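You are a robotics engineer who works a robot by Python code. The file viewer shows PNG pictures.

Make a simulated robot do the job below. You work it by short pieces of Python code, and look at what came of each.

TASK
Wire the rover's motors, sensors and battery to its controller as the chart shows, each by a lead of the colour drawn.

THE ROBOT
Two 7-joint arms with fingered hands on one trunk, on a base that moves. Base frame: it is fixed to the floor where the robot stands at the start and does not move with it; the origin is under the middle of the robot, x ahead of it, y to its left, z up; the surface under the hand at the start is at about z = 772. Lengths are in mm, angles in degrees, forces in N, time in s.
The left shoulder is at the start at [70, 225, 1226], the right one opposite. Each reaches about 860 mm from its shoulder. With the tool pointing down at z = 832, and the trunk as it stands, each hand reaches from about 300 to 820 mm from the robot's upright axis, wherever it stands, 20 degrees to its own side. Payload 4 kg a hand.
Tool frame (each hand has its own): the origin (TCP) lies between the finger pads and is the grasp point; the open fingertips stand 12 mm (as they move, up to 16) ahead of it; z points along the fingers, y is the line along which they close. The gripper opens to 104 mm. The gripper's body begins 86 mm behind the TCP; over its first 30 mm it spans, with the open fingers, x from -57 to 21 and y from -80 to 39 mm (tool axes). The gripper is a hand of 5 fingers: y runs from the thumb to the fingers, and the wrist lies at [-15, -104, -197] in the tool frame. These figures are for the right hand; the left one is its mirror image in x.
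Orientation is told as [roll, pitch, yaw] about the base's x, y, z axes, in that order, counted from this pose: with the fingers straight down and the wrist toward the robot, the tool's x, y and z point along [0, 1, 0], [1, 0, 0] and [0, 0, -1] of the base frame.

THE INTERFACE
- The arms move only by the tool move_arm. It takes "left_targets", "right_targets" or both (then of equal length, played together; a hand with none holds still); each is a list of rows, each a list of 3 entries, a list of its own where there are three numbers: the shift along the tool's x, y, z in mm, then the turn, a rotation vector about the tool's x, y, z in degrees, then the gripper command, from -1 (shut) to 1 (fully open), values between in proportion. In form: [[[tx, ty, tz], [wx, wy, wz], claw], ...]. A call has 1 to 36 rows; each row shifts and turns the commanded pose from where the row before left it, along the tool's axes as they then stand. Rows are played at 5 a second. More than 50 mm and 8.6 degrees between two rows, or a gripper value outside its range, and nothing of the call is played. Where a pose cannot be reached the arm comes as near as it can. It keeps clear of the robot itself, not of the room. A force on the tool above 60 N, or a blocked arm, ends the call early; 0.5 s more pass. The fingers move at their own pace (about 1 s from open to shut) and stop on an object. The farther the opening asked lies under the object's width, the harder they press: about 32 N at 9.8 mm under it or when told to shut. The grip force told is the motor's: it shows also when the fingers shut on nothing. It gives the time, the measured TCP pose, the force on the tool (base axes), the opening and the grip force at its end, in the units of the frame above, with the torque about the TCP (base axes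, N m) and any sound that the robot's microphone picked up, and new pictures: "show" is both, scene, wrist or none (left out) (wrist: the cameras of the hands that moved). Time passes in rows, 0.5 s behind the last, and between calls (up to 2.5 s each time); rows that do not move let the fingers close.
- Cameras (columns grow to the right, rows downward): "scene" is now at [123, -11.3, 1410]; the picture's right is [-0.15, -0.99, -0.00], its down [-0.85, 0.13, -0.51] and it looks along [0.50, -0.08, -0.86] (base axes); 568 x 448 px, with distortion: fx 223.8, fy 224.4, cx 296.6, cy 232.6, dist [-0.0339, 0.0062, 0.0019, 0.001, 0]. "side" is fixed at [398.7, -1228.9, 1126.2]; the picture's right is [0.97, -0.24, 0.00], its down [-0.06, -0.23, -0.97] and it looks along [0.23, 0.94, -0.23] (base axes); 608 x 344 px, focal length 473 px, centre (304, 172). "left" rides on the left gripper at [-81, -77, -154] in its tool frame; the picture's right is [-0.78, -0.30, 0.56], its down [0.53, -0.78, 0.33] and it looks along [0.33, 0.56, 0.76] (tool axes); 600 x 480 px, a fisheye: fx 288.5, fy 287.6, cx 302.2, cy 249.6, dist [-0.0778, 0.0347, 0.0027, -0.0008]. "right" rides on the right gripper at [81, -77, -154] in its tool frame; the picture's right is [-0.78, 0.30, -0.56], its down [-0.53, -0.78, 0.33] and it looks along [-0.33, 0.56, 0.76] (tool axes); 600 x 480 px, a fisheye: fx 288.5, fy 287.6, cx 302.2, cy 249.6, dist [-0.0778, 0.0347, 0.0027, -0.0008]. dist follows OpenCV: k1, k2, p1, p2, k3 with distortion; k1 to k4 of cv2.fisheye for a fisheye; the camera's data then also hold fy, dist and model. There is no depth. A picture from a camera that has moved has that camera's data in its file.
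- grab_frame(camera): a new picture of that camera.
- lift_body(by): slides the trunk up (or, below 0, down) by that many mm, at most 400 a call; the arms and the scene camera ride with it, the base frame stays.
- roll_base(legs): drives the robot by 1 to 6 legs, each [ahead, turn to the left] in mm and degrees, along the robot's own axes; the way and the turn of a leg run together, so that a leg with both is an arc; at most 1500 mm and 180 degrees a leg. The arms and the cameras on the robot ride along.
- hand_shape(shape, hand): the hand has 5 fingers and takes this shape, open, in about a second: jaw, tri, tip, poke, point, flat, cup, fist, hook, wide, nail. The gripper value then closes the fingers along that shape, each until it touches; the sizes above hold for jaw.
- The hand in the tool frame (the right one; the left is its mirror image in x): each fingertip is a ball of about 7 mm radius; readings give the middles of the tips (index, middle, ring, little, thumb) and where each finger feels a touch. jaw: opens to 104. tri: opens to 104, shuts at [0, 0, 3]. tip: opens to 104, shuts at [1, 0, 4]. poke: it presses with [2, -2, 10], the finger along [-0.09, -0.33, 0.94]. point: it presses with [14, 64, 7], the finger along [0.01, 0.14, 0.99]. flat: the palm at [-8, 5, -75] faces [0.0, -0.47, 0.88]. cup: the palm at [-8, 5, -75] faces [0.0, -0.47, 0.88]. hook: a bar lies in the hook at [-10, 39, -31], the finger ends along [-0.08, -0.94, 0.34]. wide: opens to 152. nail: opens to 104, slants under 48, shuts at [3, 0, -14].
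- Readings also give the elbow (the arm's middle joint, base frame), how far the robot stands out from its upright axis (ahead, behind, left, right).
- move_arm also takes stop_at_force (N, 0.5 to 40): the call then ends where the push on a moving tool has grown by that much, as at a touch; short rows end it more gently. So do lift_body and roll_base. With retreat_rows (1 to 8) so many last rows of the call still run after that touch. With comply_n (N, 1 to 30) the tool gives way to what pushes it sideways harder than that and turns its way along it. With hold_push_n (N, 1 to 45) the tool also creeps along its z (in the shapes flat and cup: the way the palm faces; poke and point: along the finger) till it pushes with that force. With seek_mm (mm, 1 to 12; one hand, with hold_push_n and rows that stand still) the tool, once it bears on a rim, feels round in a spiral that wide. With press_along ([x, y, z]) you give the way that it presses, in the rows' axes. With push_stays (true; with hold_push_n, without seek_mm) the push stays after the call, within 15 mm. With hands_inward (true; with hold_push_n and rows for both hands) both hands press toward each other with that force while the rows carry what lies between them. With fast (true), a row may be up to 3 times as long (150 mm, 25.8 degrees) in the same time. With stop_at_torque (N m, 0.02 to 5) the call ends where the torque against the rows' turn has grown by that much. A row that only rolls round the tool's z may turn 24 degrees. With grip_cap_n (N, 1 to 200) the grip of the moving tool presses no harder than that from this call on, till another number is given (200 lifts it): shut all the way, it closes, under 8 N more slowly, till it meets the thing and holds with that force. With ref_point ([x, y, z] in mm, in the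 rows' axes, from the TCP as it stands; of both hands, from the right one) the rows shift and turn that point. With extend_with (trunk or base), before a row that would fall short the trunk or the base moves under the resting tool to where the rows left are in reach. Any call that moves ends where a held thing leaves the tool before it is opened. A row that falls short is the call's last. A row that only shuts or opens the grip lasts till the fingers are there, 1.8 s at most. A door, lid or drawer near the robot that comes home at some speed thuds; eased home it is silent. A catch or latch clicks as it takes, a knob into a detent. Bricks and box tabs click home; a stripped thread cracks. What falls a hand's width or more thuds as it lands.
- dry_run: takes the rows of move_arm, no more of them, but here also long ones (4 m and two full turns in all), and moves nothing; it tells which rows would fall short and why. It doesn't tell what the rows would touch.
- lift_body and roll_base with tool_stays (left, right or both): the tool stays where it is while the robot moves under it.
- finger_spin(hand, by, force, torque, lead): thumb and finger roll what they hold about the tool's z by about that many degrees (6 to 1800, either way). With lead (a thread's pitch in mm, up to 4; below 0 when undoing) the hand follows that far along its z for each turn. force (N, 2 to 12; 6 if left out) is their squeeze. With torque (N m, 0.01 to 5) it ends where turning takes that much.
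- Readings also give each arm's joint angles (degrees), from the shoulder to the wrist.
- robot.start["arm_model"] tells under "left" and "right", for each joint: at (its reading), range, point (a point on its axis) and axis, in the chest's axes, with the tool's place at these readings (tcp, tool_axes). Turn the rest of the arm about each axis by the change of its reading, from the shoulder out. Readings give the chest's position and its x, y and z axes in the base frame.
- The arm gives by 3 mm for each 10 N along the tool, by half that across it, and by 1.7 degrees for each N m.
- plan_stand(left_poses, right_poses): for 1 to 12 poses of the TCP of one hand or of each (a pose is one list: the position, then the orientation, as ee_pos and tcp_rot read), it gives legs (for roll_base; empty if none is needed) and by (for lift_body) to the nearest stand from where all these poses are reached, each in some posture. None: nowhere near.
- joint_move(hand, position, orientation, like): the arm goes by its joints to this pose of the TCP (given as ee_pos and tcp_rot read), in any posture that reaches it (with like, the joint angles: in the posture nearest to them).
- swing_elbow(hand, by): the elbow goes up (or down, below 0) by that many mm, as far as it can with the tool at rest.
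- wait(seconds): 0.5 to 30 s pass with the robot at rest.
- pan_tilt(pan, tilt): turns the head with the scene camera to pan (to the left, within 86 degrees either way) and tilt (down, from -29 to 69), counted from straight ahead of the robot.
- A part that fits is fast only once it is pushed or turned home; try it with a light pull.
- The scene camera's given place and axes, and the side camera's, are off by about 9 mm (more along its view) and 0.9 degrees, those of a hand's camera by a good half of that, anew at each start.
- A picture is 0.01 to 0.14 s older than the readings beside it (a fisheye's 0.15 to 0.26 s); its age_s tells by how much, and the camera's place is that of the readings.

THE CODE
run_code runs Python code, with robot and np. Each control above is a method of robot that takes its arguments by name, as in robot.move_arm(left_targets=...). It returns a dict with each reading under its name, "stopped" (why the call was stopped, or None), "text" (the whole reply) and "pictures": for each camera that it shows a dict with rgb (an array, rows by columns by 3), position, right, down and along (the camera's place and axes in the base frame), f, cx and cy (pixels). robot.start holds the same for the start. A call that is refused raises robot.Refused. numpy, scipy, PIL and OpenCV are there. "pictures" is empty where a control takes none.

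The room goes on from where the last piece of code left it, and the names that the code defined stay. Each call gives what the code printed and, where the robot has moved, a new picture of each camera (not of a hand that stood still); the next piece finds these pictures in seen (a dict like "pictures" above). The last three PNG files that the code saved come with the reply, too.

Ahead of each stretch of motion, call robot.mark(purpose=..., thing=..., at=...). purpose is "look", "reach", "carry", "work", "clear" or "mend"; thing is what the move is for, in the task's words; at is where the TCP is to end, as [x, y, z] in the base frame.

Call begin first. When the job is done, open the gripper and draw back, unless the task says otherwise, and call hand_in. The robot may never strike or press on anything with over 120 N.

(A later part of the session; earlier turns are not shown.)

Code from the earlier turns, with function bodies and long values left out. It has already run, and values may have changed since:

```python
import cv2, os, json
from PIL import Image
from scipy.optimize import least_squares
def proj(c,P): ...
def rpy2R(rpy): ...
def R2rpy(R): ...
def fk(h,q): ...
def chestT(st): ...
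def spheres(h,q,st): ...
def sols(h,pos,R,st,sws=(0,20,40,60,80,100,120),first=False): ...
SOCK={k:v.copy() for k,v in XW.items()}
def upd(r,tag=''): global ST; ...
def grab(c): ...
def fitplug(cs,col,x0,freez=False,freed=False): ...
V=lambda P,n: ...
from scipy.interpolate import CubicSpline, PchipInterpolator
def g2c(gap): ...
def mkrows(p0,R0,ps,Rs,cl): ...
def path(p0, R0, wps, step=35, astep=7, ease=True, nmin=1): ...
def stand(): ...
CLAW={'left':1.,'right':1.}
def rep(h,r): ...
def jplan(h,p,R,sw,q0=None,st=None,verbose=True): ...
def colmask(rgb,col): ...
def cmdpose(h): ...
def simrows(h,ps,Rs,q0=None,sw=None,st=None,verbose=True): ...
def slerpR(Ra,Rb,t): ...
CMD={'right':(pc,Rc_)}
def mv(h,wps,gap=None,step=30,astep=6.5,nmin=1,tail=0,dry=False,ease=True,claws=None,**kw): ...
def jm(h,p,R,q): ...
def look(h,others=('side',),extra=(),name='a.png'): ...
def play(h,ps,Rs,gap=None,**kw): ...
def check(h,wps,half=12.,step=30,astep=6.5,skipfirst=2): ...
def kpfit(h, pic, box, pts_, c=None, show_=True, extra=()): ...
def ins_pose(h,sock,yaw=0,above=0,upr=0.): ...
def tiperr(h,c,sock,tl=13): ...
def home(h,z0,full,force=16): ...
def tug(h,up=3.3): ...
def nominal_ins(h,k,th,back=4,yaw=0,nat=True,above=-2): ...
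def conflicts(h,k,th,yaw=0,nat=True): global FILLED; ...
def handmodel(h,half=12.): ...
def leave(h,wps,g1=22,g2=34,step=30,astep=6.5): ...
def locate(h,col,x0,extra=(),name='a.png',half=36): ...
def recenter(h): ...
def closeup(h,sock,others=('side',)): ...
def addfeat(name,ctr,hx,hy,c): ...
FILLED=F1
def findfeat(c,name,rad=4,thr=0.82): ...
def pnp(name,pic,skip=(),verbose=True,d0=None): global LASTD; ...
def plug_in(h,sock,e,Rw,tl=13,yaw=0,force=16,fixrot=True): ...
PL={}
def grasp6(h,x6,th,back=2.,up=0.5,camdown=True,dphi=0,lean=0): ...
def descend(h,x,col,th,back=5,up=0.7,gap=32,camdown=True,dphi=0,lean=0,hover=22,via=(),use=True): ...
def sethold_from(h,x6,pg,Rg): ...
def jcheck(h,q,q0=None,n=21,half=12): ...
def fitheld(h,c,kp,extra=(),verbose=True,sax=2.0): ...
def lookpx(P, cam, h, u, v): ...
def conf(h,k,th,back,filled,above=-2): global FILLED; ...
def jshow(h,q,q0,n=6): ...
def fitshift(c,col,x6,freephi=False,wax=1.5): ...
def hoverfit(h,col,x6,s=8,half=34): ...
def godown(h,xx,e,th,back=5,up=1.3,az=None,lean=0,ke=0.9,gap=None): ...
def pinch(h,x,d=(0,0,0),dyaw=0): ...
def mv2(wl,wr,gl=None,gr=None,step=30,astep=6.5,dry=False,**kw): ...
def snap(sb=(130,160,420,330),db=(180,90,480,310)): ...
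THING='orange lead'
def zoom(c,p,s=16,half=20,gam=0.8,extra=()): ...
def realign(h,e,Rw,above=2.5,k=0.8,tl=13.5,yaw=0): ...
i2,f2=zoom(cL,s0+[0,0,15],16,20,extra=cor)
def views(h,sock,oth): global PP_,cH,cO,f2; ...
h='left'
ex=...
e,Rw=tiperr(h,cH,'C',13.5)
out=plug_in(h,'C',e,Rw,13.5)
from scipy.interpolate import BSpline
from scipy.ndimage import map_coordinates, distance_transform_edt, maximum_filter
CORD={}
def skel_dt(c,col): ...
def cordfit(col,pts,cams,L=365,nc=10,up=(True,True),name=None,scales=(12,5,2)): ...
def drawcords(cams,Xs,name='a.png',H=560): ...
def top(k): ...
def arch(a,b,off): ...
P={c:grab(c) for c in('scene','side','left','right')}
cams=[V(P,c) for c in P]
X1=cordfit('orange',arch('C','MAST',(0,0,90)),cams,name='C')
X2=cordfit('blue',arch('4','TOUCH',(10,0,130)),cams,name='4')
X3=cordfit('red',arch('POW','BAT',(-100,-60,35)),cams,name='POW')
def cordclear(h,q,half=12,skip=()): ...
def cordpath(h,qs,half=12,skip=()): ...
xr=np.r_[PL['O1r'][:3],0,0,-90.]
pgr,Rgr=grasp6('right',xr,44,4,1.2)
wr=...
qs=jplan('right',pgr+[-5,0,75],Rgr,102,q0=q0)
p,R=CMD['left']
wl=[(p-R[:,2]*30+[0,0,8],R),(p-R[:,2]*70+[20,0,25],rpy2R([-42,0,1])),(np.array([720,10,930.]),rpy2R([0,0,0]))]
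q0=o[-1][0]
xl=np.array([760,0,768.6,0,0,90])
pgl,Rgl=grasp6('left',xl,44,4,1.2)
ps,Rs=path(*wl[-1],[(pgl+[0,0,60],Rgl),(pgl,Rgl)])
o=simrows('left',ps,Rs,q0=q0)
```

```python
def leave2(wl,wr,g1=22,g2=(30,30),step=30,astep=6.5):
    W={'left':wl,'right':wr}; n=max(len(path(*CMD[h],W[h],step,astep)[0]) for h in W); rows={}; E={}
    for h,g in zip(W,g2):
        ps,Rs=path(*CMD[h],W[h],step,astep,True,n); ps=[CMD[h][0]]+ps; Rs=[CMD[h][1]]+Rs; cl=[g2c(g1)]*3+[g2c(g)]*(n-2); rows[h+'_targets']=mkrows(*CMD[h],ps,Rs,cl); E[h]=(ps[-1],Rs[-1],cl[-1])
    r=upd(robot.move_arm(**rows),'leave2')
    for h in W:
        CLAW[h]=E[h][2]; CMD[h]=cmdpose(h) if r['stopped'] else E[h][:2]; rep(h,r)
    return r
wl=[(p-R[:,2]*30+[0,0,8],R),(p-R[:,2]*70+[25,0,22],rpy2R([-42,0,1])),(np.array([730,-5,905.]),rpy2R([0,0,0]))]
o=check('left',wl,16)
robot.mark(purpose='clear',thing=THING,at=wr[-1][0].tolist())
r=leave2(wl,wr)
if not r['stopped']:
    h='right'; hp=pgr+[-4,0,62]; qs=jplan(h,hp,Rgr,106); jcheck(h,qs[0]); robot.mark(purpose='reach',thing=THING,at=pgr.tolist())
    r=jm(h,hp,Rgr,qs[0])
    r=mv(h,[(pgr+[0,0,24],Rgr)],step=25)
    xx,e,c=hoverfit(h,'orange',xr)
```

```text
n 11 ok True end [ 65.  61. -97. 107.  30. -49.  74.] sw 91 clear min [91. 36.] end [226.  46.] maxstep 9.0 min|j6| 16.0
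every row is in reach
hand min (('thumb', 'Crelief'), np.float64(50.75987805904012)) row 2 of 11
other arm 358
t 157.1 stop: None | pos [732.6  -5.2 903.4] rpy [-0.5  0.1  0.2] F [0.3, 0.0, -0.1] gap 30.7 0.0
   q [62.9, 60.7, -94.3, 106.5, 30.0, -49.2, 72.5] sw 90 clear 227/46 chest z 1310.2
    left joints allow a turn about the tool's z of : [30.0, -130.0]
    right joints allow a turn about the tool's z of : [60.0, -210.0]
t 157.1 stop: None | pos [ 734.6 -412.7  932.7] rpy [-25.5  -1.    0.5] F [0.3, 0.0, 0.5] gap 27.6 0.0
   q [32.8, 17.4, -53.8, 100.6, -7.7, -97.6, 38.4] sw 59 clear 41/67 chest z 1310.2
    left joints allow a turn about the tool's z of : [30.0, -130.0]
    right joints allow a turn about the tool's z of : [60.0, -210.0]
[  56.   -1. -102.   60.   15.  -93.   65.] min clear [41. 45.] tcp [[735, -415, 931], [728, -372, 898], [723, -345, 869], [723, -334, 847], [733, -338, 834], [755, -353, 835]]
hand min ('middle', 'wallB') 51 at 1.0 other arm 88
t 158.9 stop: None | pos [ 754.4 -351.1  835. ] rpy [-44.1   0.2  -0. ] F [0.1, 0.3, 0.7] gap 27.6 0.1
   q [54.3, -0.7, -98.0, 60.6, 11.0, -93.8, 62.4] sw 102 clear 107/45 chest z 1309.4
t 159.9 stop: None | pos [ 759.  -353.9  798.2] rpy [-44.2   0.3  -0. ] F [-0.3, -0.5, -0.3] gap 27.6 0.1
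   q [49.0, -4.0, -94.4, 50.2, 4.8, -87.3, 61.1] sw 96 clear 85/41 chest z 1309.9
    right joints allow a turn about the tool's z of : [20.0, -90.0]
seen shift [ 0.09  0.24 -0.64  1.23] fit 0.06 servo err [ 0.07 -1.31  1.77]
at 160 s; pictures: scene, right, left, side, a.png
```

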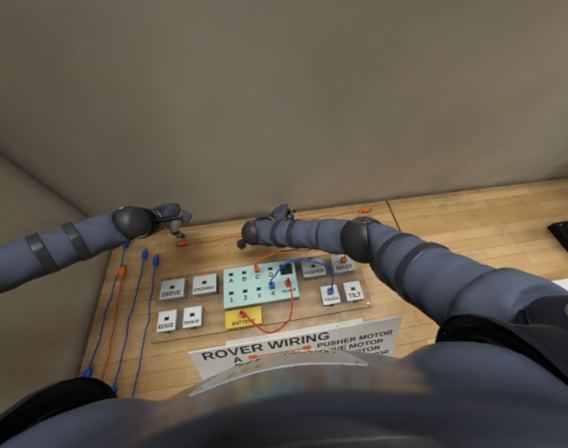

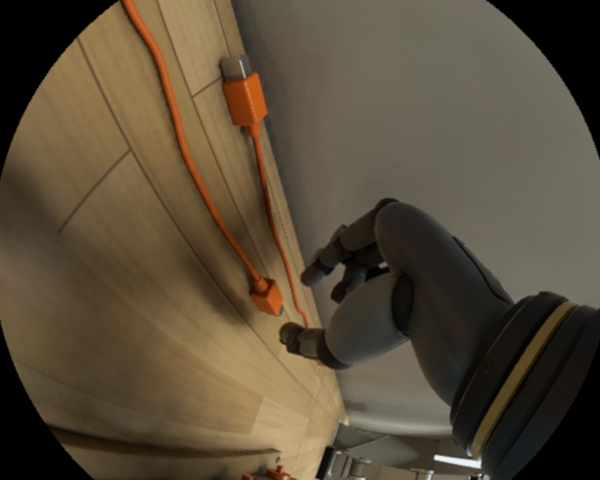

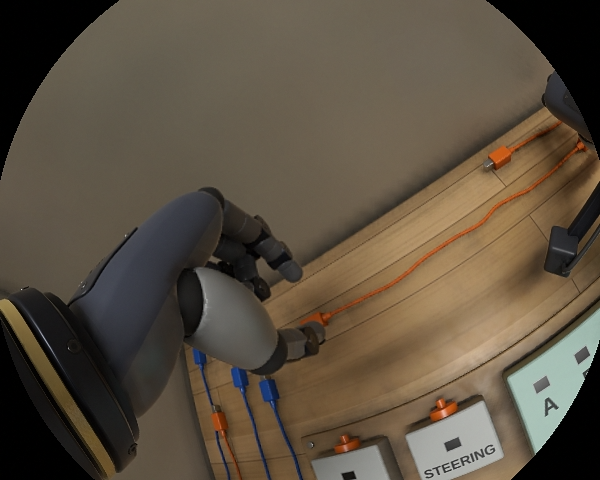

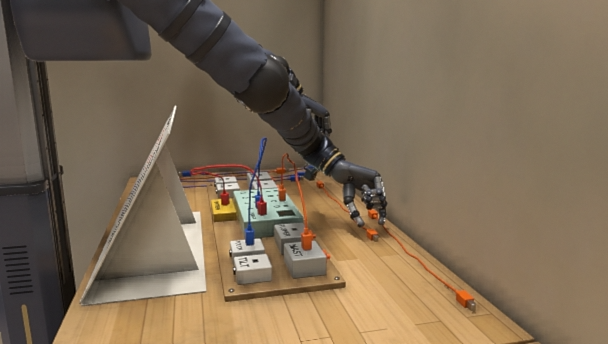

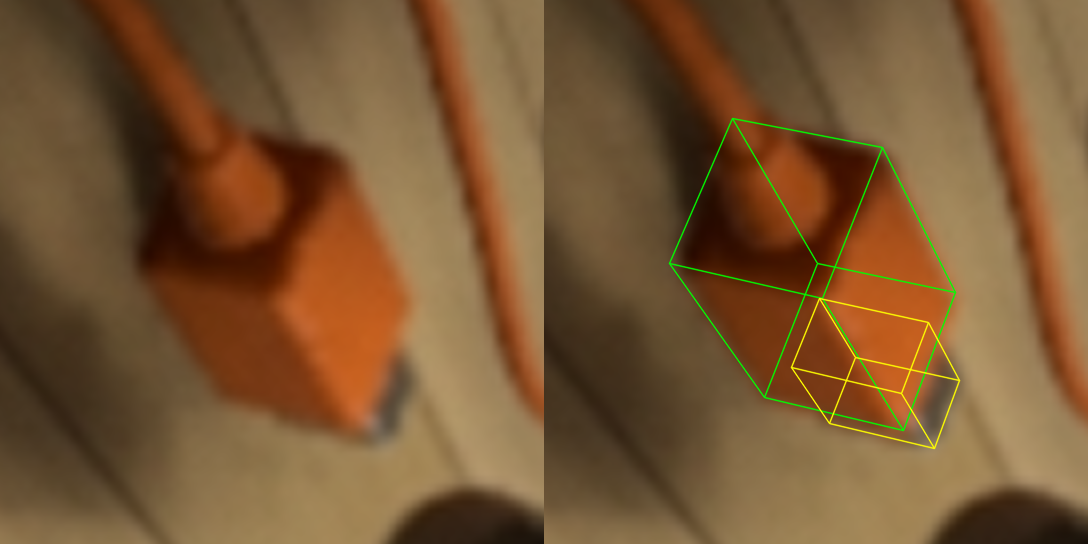

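```python
x,d,r=godown(h,xx,e,44,back=3,up=1.4,az=-89.5,ke=0.6)
```

```text
t 161.6 stop: None | pos [ 759.4 -351.9  771.6] rpy [-44.2   0.2   0.4] F [0.5, 0.1, 1.9] gap 27.6 0.0
   q [46.8, -7.2, -95.1, 42.0, 3.4, -82.1, 62.1] sw 96 clear 75/42 chest z 1309.9
    right_touch : [None, None, None, None, [3.7, -26.2, 12.2]]
    right joints allow a turn about the tool's z of : [10.0, -90.0]
now: shift [ 1.64  1.39 -1.01] fit 0.09 still to go [ 1.29 -0.06 -0.61]
at 162 s; pictures: scene, right, side, a.png
```

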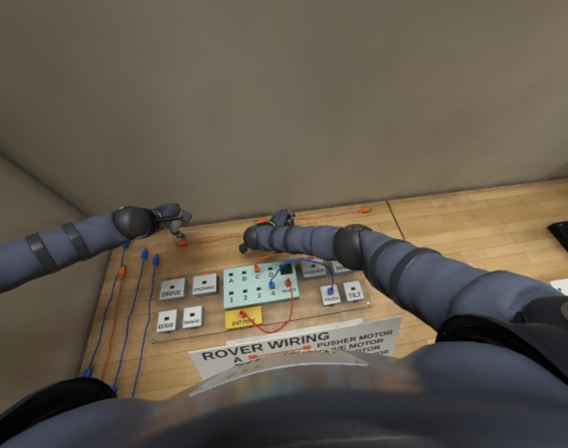

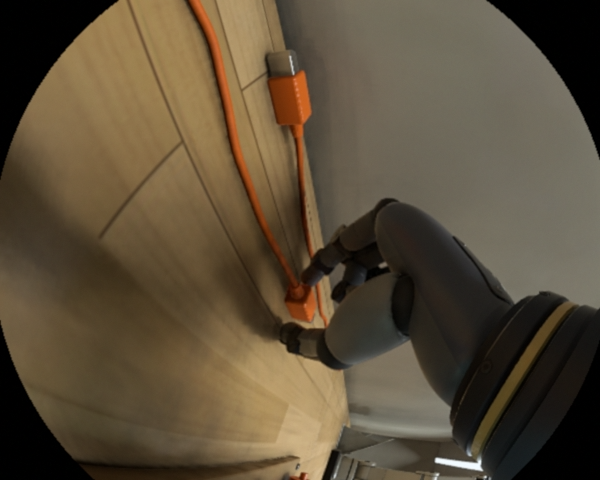

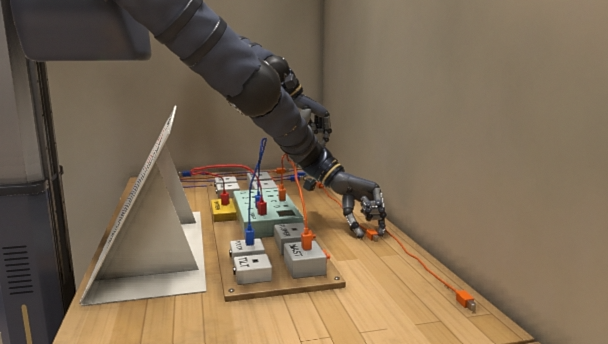

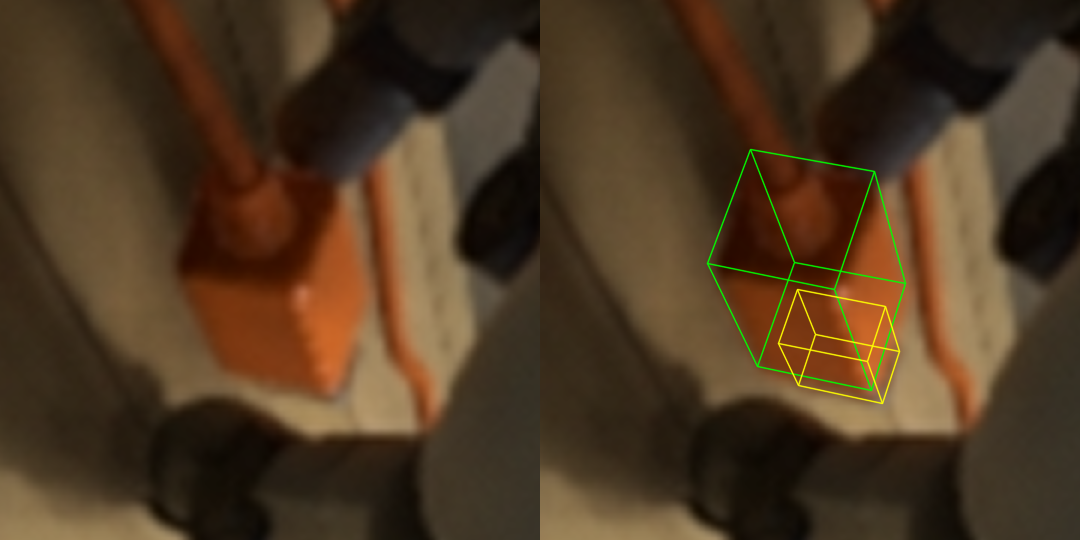

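```python
x=np.array([760,-358,768.3,0,0,-89.5]); r=pinch(h,x,[0.3,-0.5,1.0])
P=look(h,('side','left'))
pi,Ri=ins_pose(h,'D',0,22); print(pi,R2rpy(Ri)); p,R=CMD[h]
wr=[(p+[-2,0,35],slerpR(R,Ri,0.06)),(np.array([750,-358,845.]),slerpR(R,Ri,0.4)),(np.array([748,-355,866.]),slerpR(R,Ri,0.62))]
o=check(h,wr,5); cordpath(h,[a[0] for a in o[2:]])
```

```text
t 162.5 stop: None | pos [ 758.6 -352.3  772.4] rpy [-44.1   0.2   0.5] F [0.1, -0.8, 0.8] gap 8.5 10.6
   q [46.9, -6.9, -95.0, 42.7, 3.4, -82.4, 62.1] sw 96 clear 76/42 chest z 1309.8
    right_touch : [[1.2, 6.8, 5.4], None, None, None, [-0.9, -9.2, 3.9]]
    right joints allow a turn about the tool's z of : [10.0, -90.0]
   tips [1.4, 13.7, 5.4] [0.6, -15.8, 3.8]
[-1.26 -1.05  6.96] [-0.72 -0.    0.7 ]
[ 597.25 -256.46  854.09] [45.88 -0.01  0.11]
n 10 ok True end [ 44.  32. -74.  95.  20. -57.  73.] sw 78 clear min [81. 42.] end [116.  52.] maxstep 12.0 min|j6| 57.0
every row is in reach
hand min (('middle', 'wallB'), np.float64(51.114010707869625)) row 2 of 10
other arm 117
  cords: 4 38(fore@0), C 40(fore@0), POW 110(fore@0)
at 163 s; pictures: scene, right, side, a.png
```

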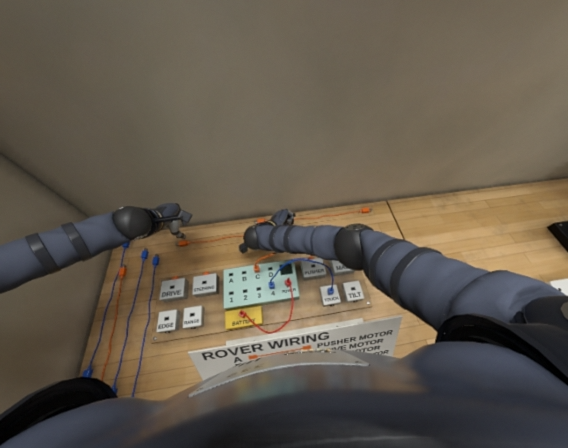

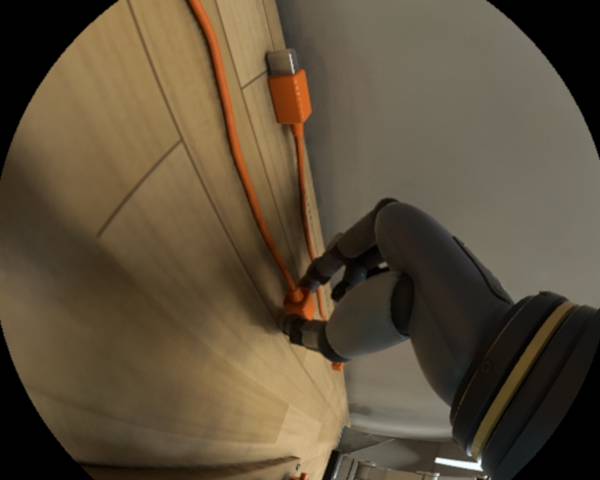

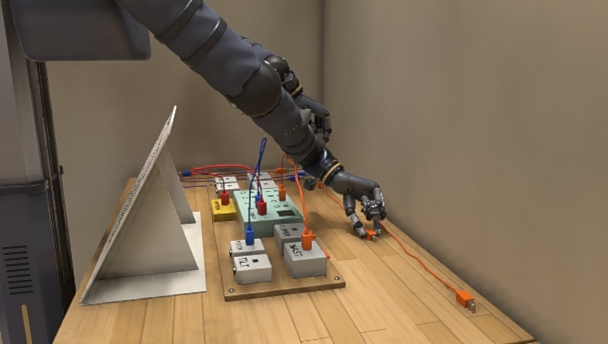

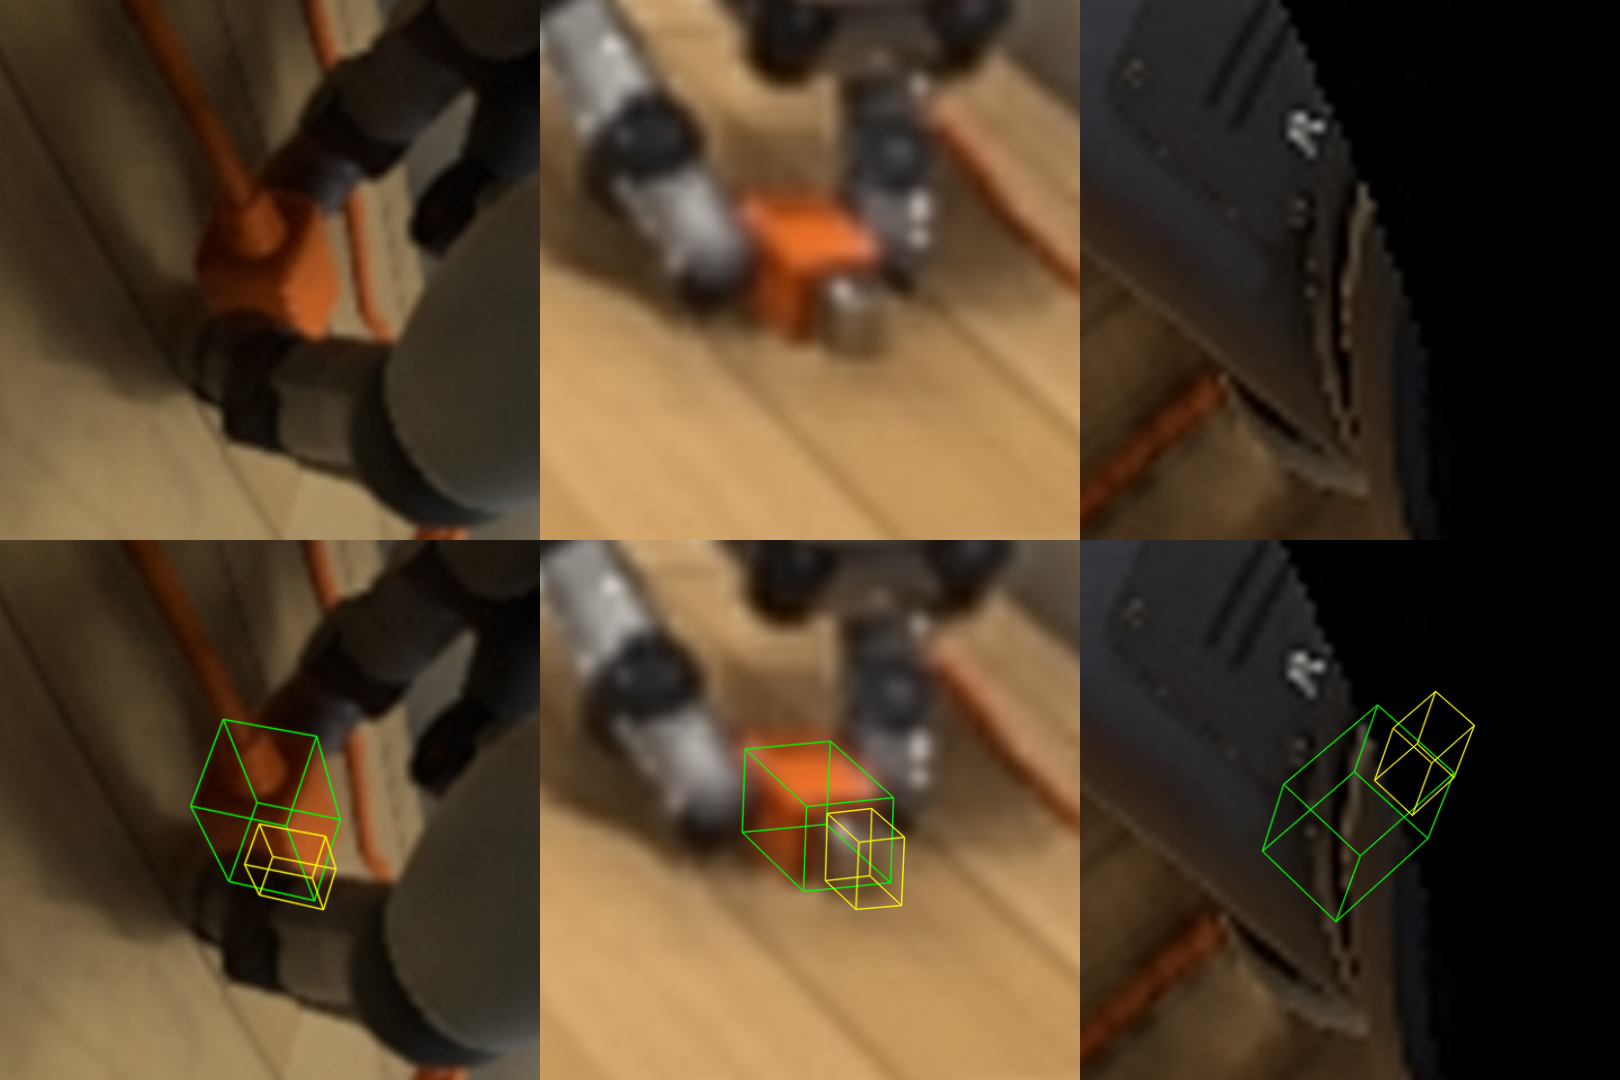

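```python
robot.mark(purpose='carry',thing=THING,at=wr[-1][0].tolist())
r=mv('right',wr); print(r['right_fingertips'][0],r['right_fingertips'][4])
P=snap()
cs=[pnp('right',P['right']),V(P,'side'),pnp('left',P['left'])]
x,d,e=fitplug(cs,'orange',[762,10,768.6,89]); print(x,e)
```

```text
t 165.0 stop: None | pos [ 747.4 -355.2  865.5] rpy [11.5  0.   0.4] F [-0.3, 0.3, 0.8] gap 6.8 32.1
   q [44.1, 31.8, -73.6, 94.7, 20.7, -57.5, 73.1] sw 78 clear 116/52 chest z 1309.5
    right_touch : [[1.0, 7.9, 3.0], None, None, None, [0.0, -8.2, 4.0]]
    right joints allow a turn about the tool's z of : [160.0, -40.0]
[1.4, 11.1, 4.1] [-0.2, -12.0, 1.7]
pnp right 3 ['D'] [-0.07 -0.12  0.48  0.06  0.07  0.18] res med 0.14 max 0.82
pnp left 3 ['A', 'STEER'] [-0.16 -0.06 -0.27 -0.12  0.03  0.03] res med 0.03 max 0.29
[760.68  10.34 768.6   86.19] 0.12177657
at 165 s; pictures: scene, right, side, a.png, b.png, c.png
```

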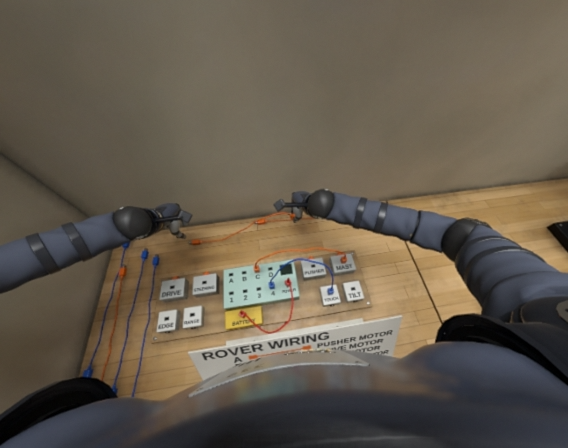

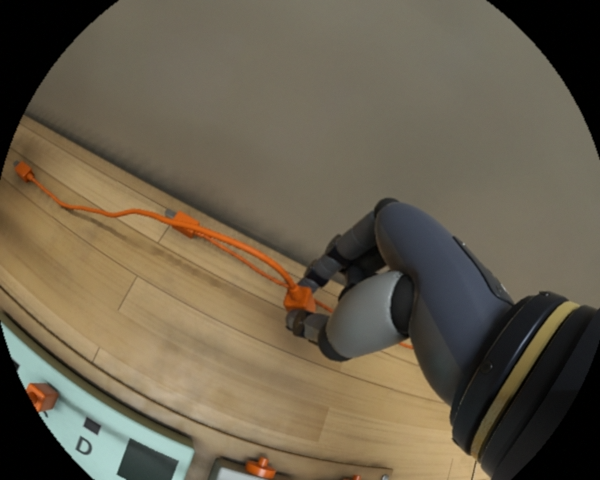

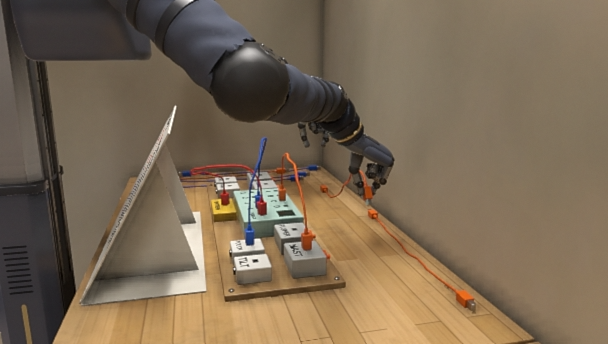

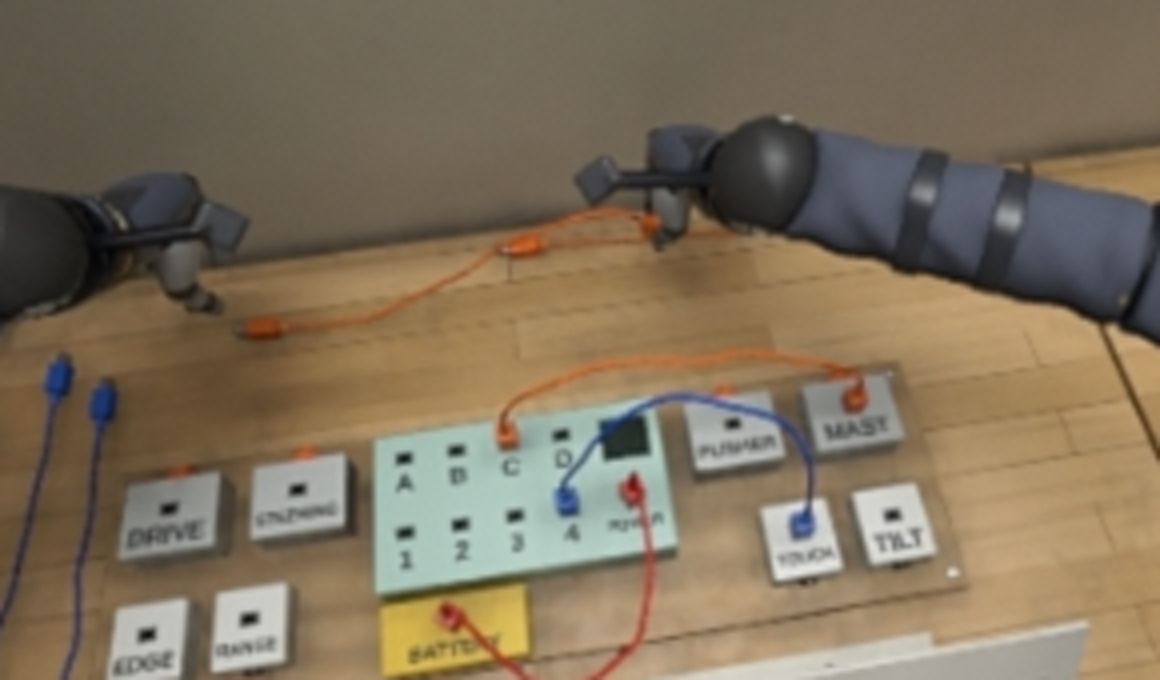

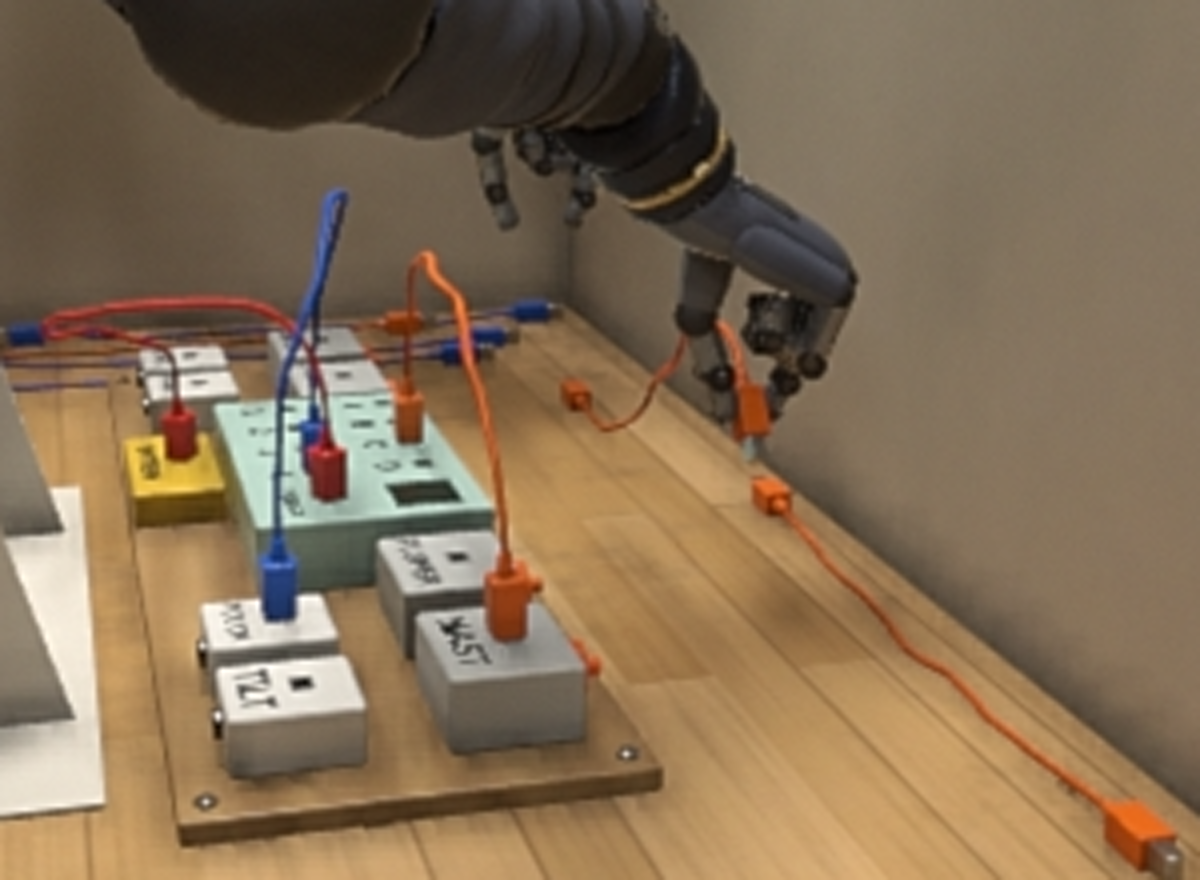

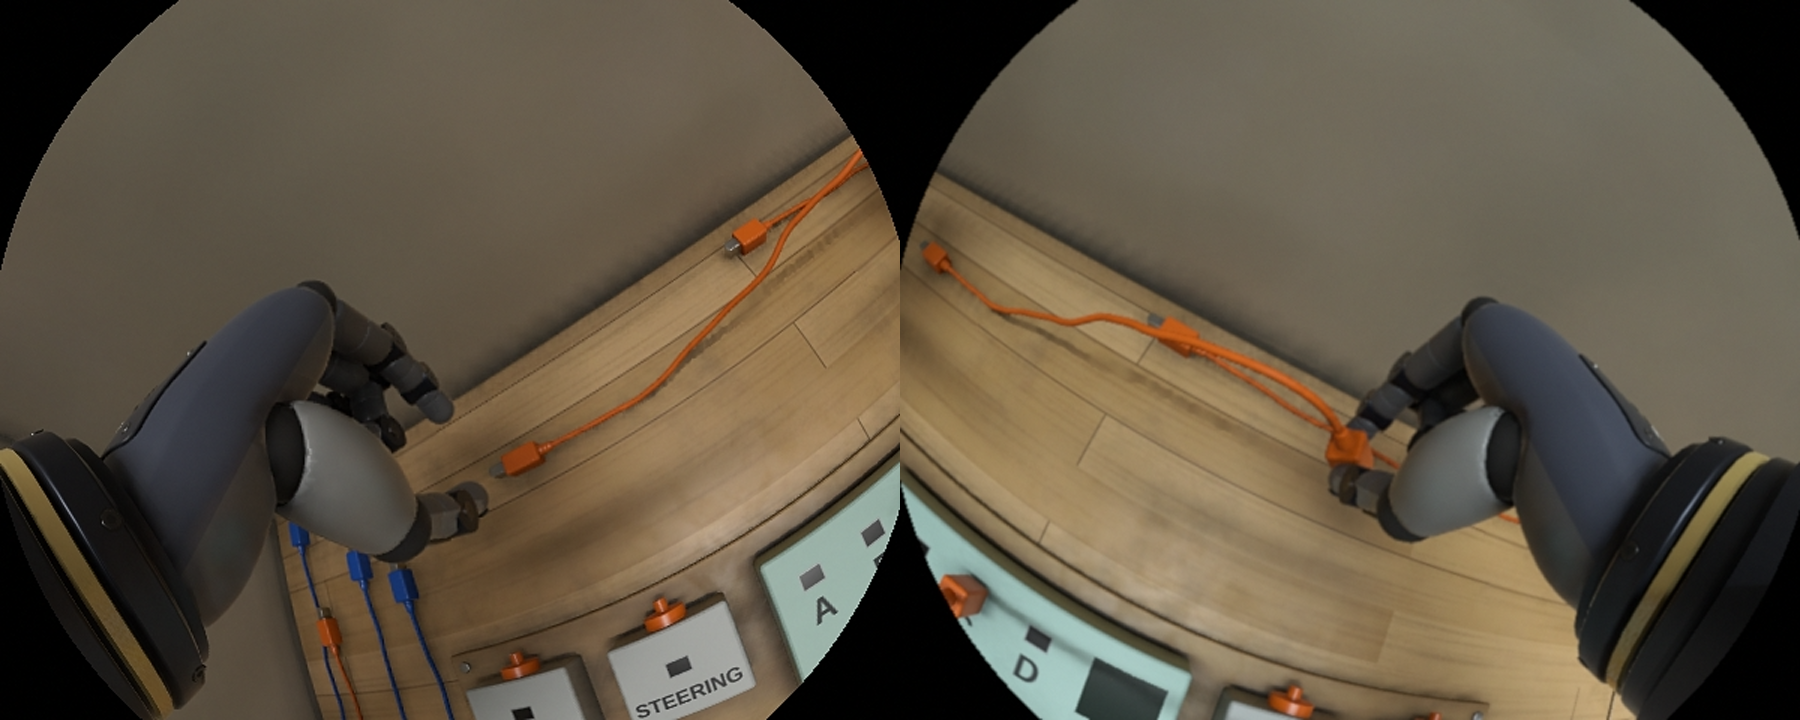

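```python
h='left'; x6=np.array([760.7,10.3,768.6,0,0,87.]); pg,Rg=grasp6(h,x6,44,3,1.3)
wps=[(pg+[-6,0,70],slerpR(CMD[h][1],Rg,0.85)),(pg+[0,0,24],Rg)]
o=check(h,wps+[(pg,Rg)],15)
robot.mark(purpose='reach',thing=THING,at=pg.tolist())
r=mv(h,wps,step=25); xx,e,c=hoverfit(h,'orange',x6)
```

```text
n 10 ok True end [  54.   27. -108.   72.    7.  -75.   70.] sw 106 clear min [156.  43.] end [156.  43.] maxstep 7.0 min|j6| 53.0
every row is in reach
hand min (('thumb', 'table'), np.float64(6.63151203364373)) row 9 of 10
other arm 124
t 168.1 stop: None | pos [760.6   3.9 796.4] rpy [43.7  0.1 -2.8] F [0.4, -0.7, 0.3] gap 30.7 0.1
   q [56.8, 30.1, -106.9, 77.7, 8.8, -77.6, 68.3] sw 105 clear 167/42 chest z 1308.3
    right_touch : [[1.1, 7.7, 3.7], None, None, None, [0.3, -8.1, 3.7]]
    left joints allow a turn about the tool's z of : [120.0, -80.0]
seen shift [-0.34 -0.49  0.23  0.21] fit 0.06 servo err [ 0.21 -1.27 -0.19]
at 168 s; pictures: scene, left, side, a.png
```

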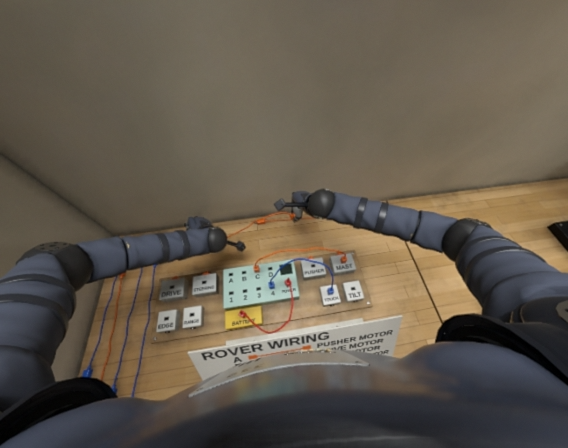

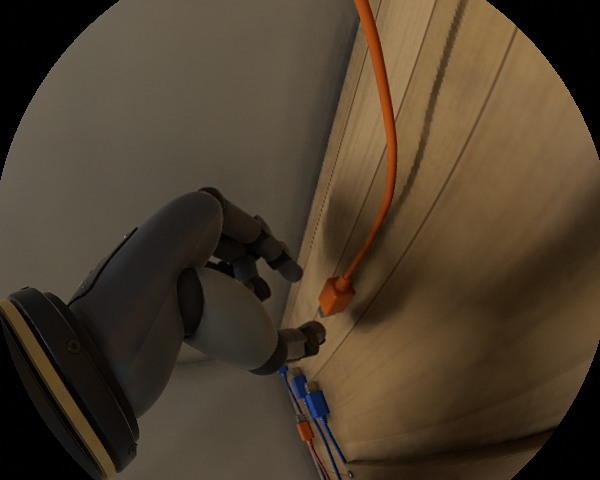

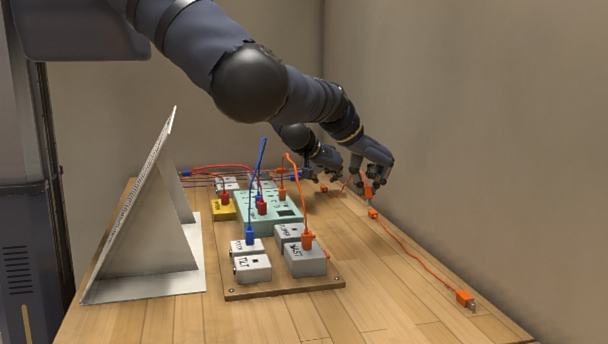

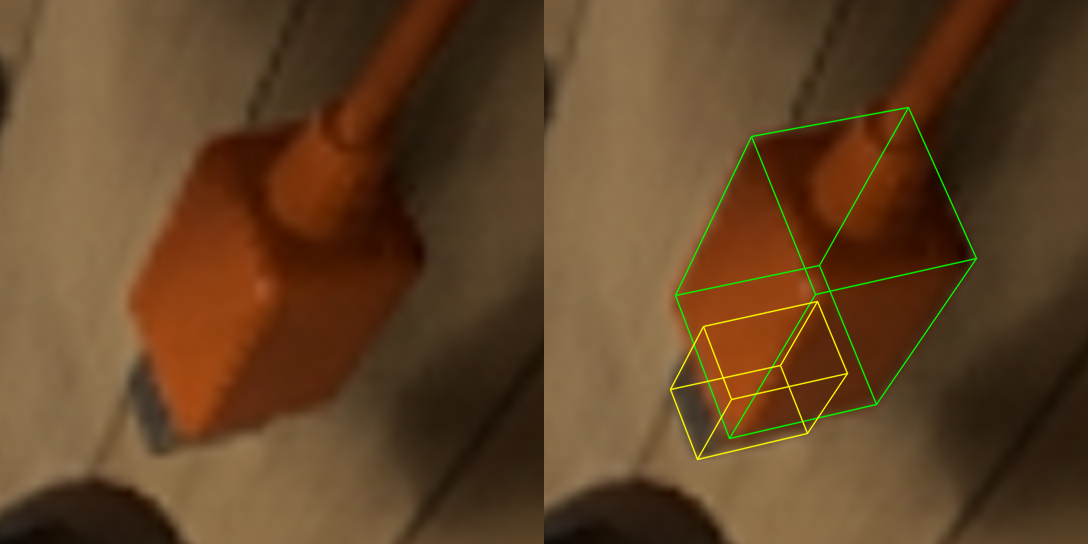

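```python
x,d,r=godown(h,xx,e,44,back=3.5,up=1.1,ke=0.6)
if not r['stopped'] and np.linalg.norm(d)<2.5:
    r=pinch(h,x)
P=look(h,('right',))
```

```text
t 169.8 stop: None | pos [761.4   4.8 770.3] rpy [43.6  0.1 -2.9] F [0.8, -0.5, 0.2] gap 30.7 0.1
   q [54.9, 27.6, -108.3, 72.4, 8.2, -74.8, 70.4] sw 106 clear 157/44 chest z 1308.8
    right_touch : [[1.2, 8.5, 4.5], None, None, None, [0.3, -8.3, 2.2]]
    left joints allow a turn about the tool's z of : [110.0, -70.0]
now: shift [ 0.65 -1.22 -1.3 ] fit 0.09 still to go [-0.69 -1.8   1.02]
t 171.0 stop: None | pos [761.6   4.4 770.5] rpy [43.6  0.1 -2.9] F [0.0, 0.2, 1.1] gap 9.8 28.6
   q [54.9, 27.5, -108.3, 72.3, 8.2, -74.7, 70.4] sw 106 clear 157/44 chest z 1308.8
    left_mean force : [-0.11, 0.13, 0.11]
    left_touch : [[-0.8, 7.7, 4.7], None, None, None, [0.2, -8.2, 2.7]]
    right_mean force : [-0.12, 0.05, 0.09]
    right_touch : [[0.9, 7.7, 3.8], None, None, None, [1.0, -8.9, 3.4]]
    left joints allow a turn about the tool's z of : [110.0, -70.0]
   tips [-0.7, 13.4, 5.0] [-0.3, -15.0, 3.6]
[ 1.12 -0.8   4.83] [ 0.72 -0.    0.69]
at 172 s; pictures: scene, left, side, a.png
```

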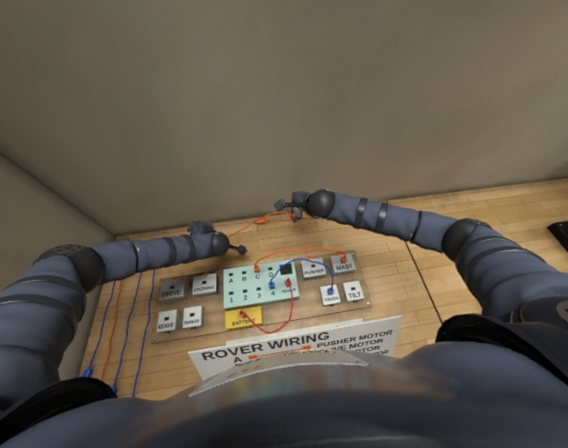

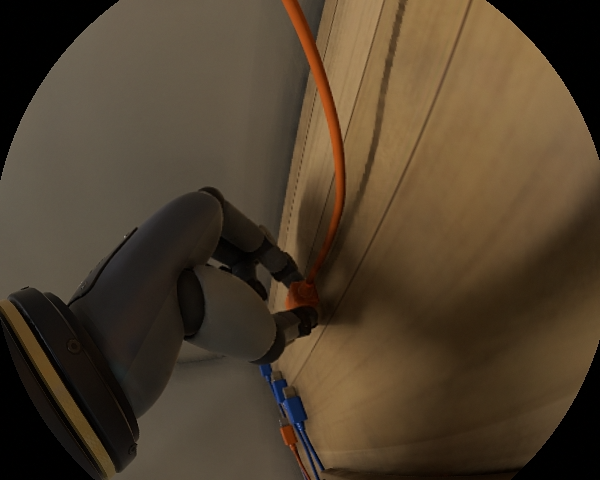

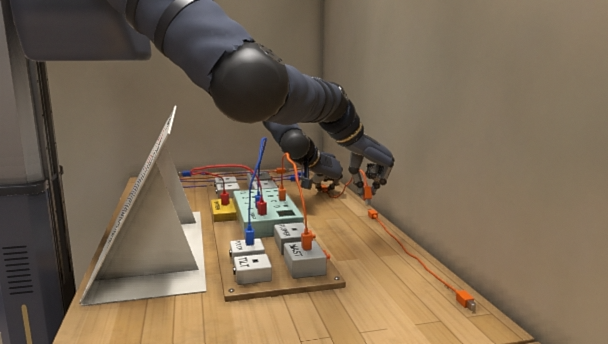

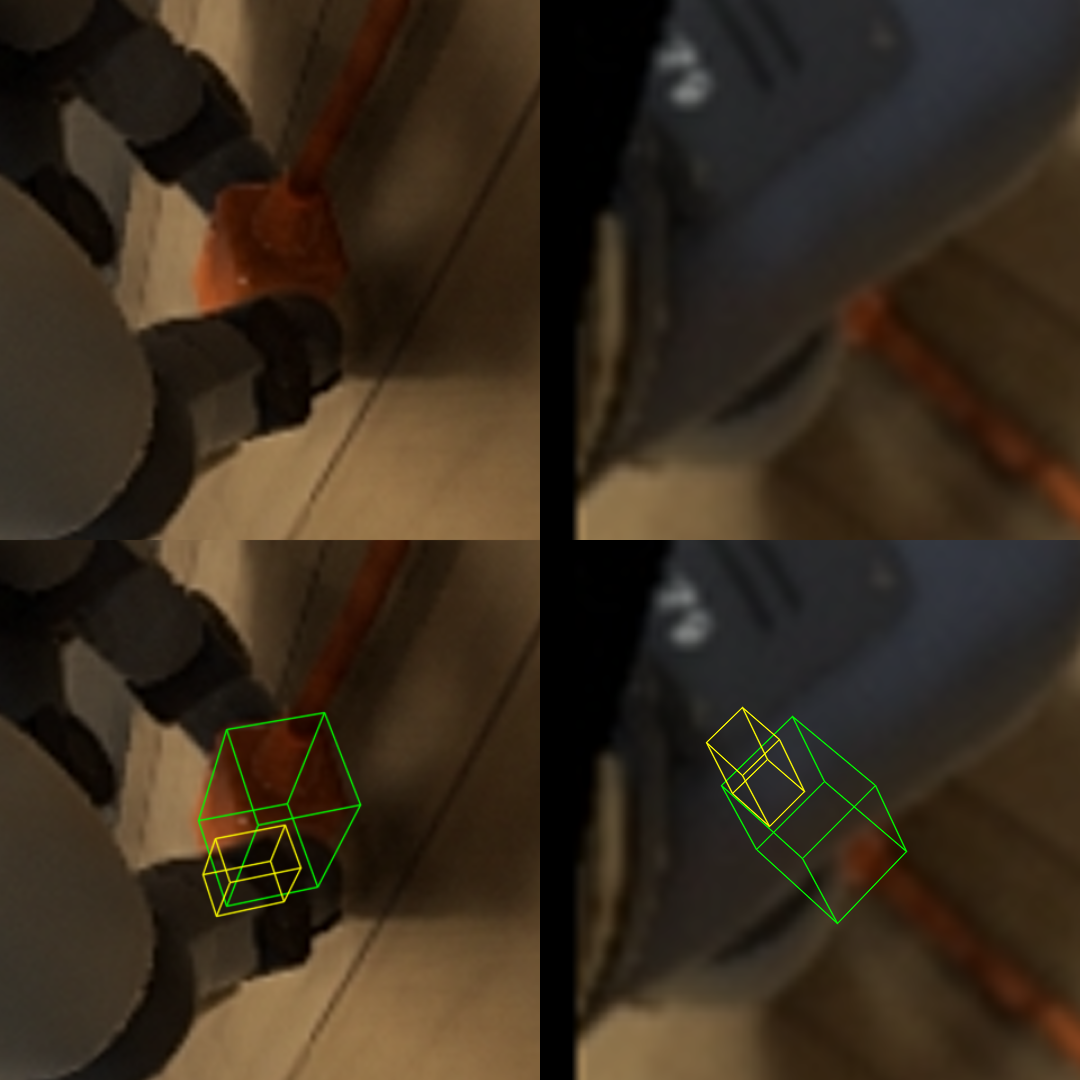

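```python
pl,Rl=ins_pose('left','STEER',0,22); print(pl,R2rpy(Rl))
for sw,q,c_,w_ in sols('left',pl,Rl,stand(),(20,30,40,50,60,70,80,100,120)): print(sw,q.round(),round(c_),round(w_))
print()
for nm_,pp,RR in (('D',pi,Ri),('Dlow',pi-[0,0,24],Ri),('up',np.array([562,-243,905.]),rpy2R([10,0,0])),('back',np.array([605,-245,895.]),rpy2R([12,0,0]))):
    print(nm_)
    for sw,q,c_,w_ in sols('right',pp,RR,stand(),(80,90,100,110,120)): print(sw,q.round(),round(c_),round(w_),end=''); cordpath('right',[q],5)
```

```text
[586.49 -38.59 848.48] [-46.41  -0.06  -0.06]
20 [-23.  26.  10. 103.  80. -50.  -9.] 148 164
30 [-24.  33.   4. 103.  84. -42.  -7.] 148 138
40 [-24.  41.  -3. 103.  90. -34.  -7.] 148 105
50 [-23.  48. -10. 103.  97. -26.  -8.] 148 76
60 [-20.  56. -19. 103. 106. -18. -12.] 148 52
70 [-14.  63. -31. 103. 126. -11. -25.] 148 33
80 [ -2.  69. -48. 103.  -0.   7. 106.] 148 20
100 [  43.   73. -104.  103.   73.   18.   44.] 148 14

D
80 [ 27.  37. -81. 108. -13. -34. 118.] 29 203  cords: 4 -30(wrist@0), C -3(palm@0), POW 26(flange@0)
90 [ 37.  38. -93. 108. -19. -36. 132.] 45 203  cords: 4 -30(wrist@0), C -3(palm@0), POW 26(flange@0)
100 [  47.   36. -105.  108.  -24.  -39.  145.] 61 203  cords: 4 -30(wrist@0), C -3(palm@0), POW 26(flange@0)
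110 [  56.   34. -117.  108.  -27.  -43.  156.] 74 203  cords: 4 -30(wrist@0), C -3(palm@0), POW 26(flange@0)
120 [  63.   29. -127.  108.  -29.  -46.  167.] 81 203  cords: 4 -30(wrist@0), C -3(palm@0), POW 26(flange@0)
Dlow
80 [ 26.  36. -81. 103. -18. -31. 121.] 29 203  cords: 4 -21(wrist@0), C 7(flange@0), POW 19(flange@0)
90 [ 35.  36. -94. 103. -24. -33. 136.] 44 203  cords: 4 -21(wrist@0), C 8(flange@0), POW 19(flange@0)
100 [  44.   35. -105.  103.  -28.  -37.  148.] 58 203  cords: 4 -21(wrist@0), C 8(flange@0), POW 19(flange@0)
110 [  53.   32. -117.  103.  -31.  -41.  159.] 72 203  cords: 4 -21(wrist@0), C 8(flange@0), POW 19(flange@0)
120 [  60.   28. -127.  103.  -32.  -45.  169.] 82 203  cords: 4 -21(wrist@0), C 8(flange@0), POW 19(flange@0)
up
80 [ 34.  20. -83. 120.   0. -92.  89.] 33 238  cords: C -5(ring@0), 4 3(little@0), POW 42(little@0)
90 [ 43.  20. -92. 120.   5. -91.  98.] 65 238  cords: C -5(ring@0), 4 3(little@0), POW 42(little@0)
100 [  52.   19. -100.  120.   10.  -90.  107.] 65 238  cords: C -5(ring@0), 4 3(little@0), POW 42(little@0)
110 [  61.   17. -108.  120.   14.  -88.  116.] 65 238  cords: C -5(ring@0), 4 3(little@0), POW 42(little@0)
120 [  69.   14. -116.  120.   18.  -86.  124.] 65 222  cords: C -5(ring@0), 4 3(little@0), POW 42(little@0)
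back
80 [ 37.  21. -81. 114.   4. -83.  88.] 52 195  cords: C -6(thumb@0), 4 19(flange@0), POW 70(little@0)
90 [ 45.  22. -90. 114.   8. -82.  97.] 83 195  cords: C -6(thumb@0), 4 19(flange@0), POW 70(little@0)
100 [ 54.  21. -99. 114.  12. -81. 105.] 96 195  cords: C -6(thumb@0), 4 19(flange@0), POW 70(little@0)
110 [  63.   19. -107.  114.   15.  -79.  114.] 96 195  cords: C -6(thumb@0), 4 19(flange@0), POW 70(little@0)
120 [  71.   16. -116.  114.   19.  -76.  122.] 96 195  cords: C -6(thumb@0), 4 19(flange@0), POW 70(little@0)
at 172 s; pictures: none, as the robot has not moved
```

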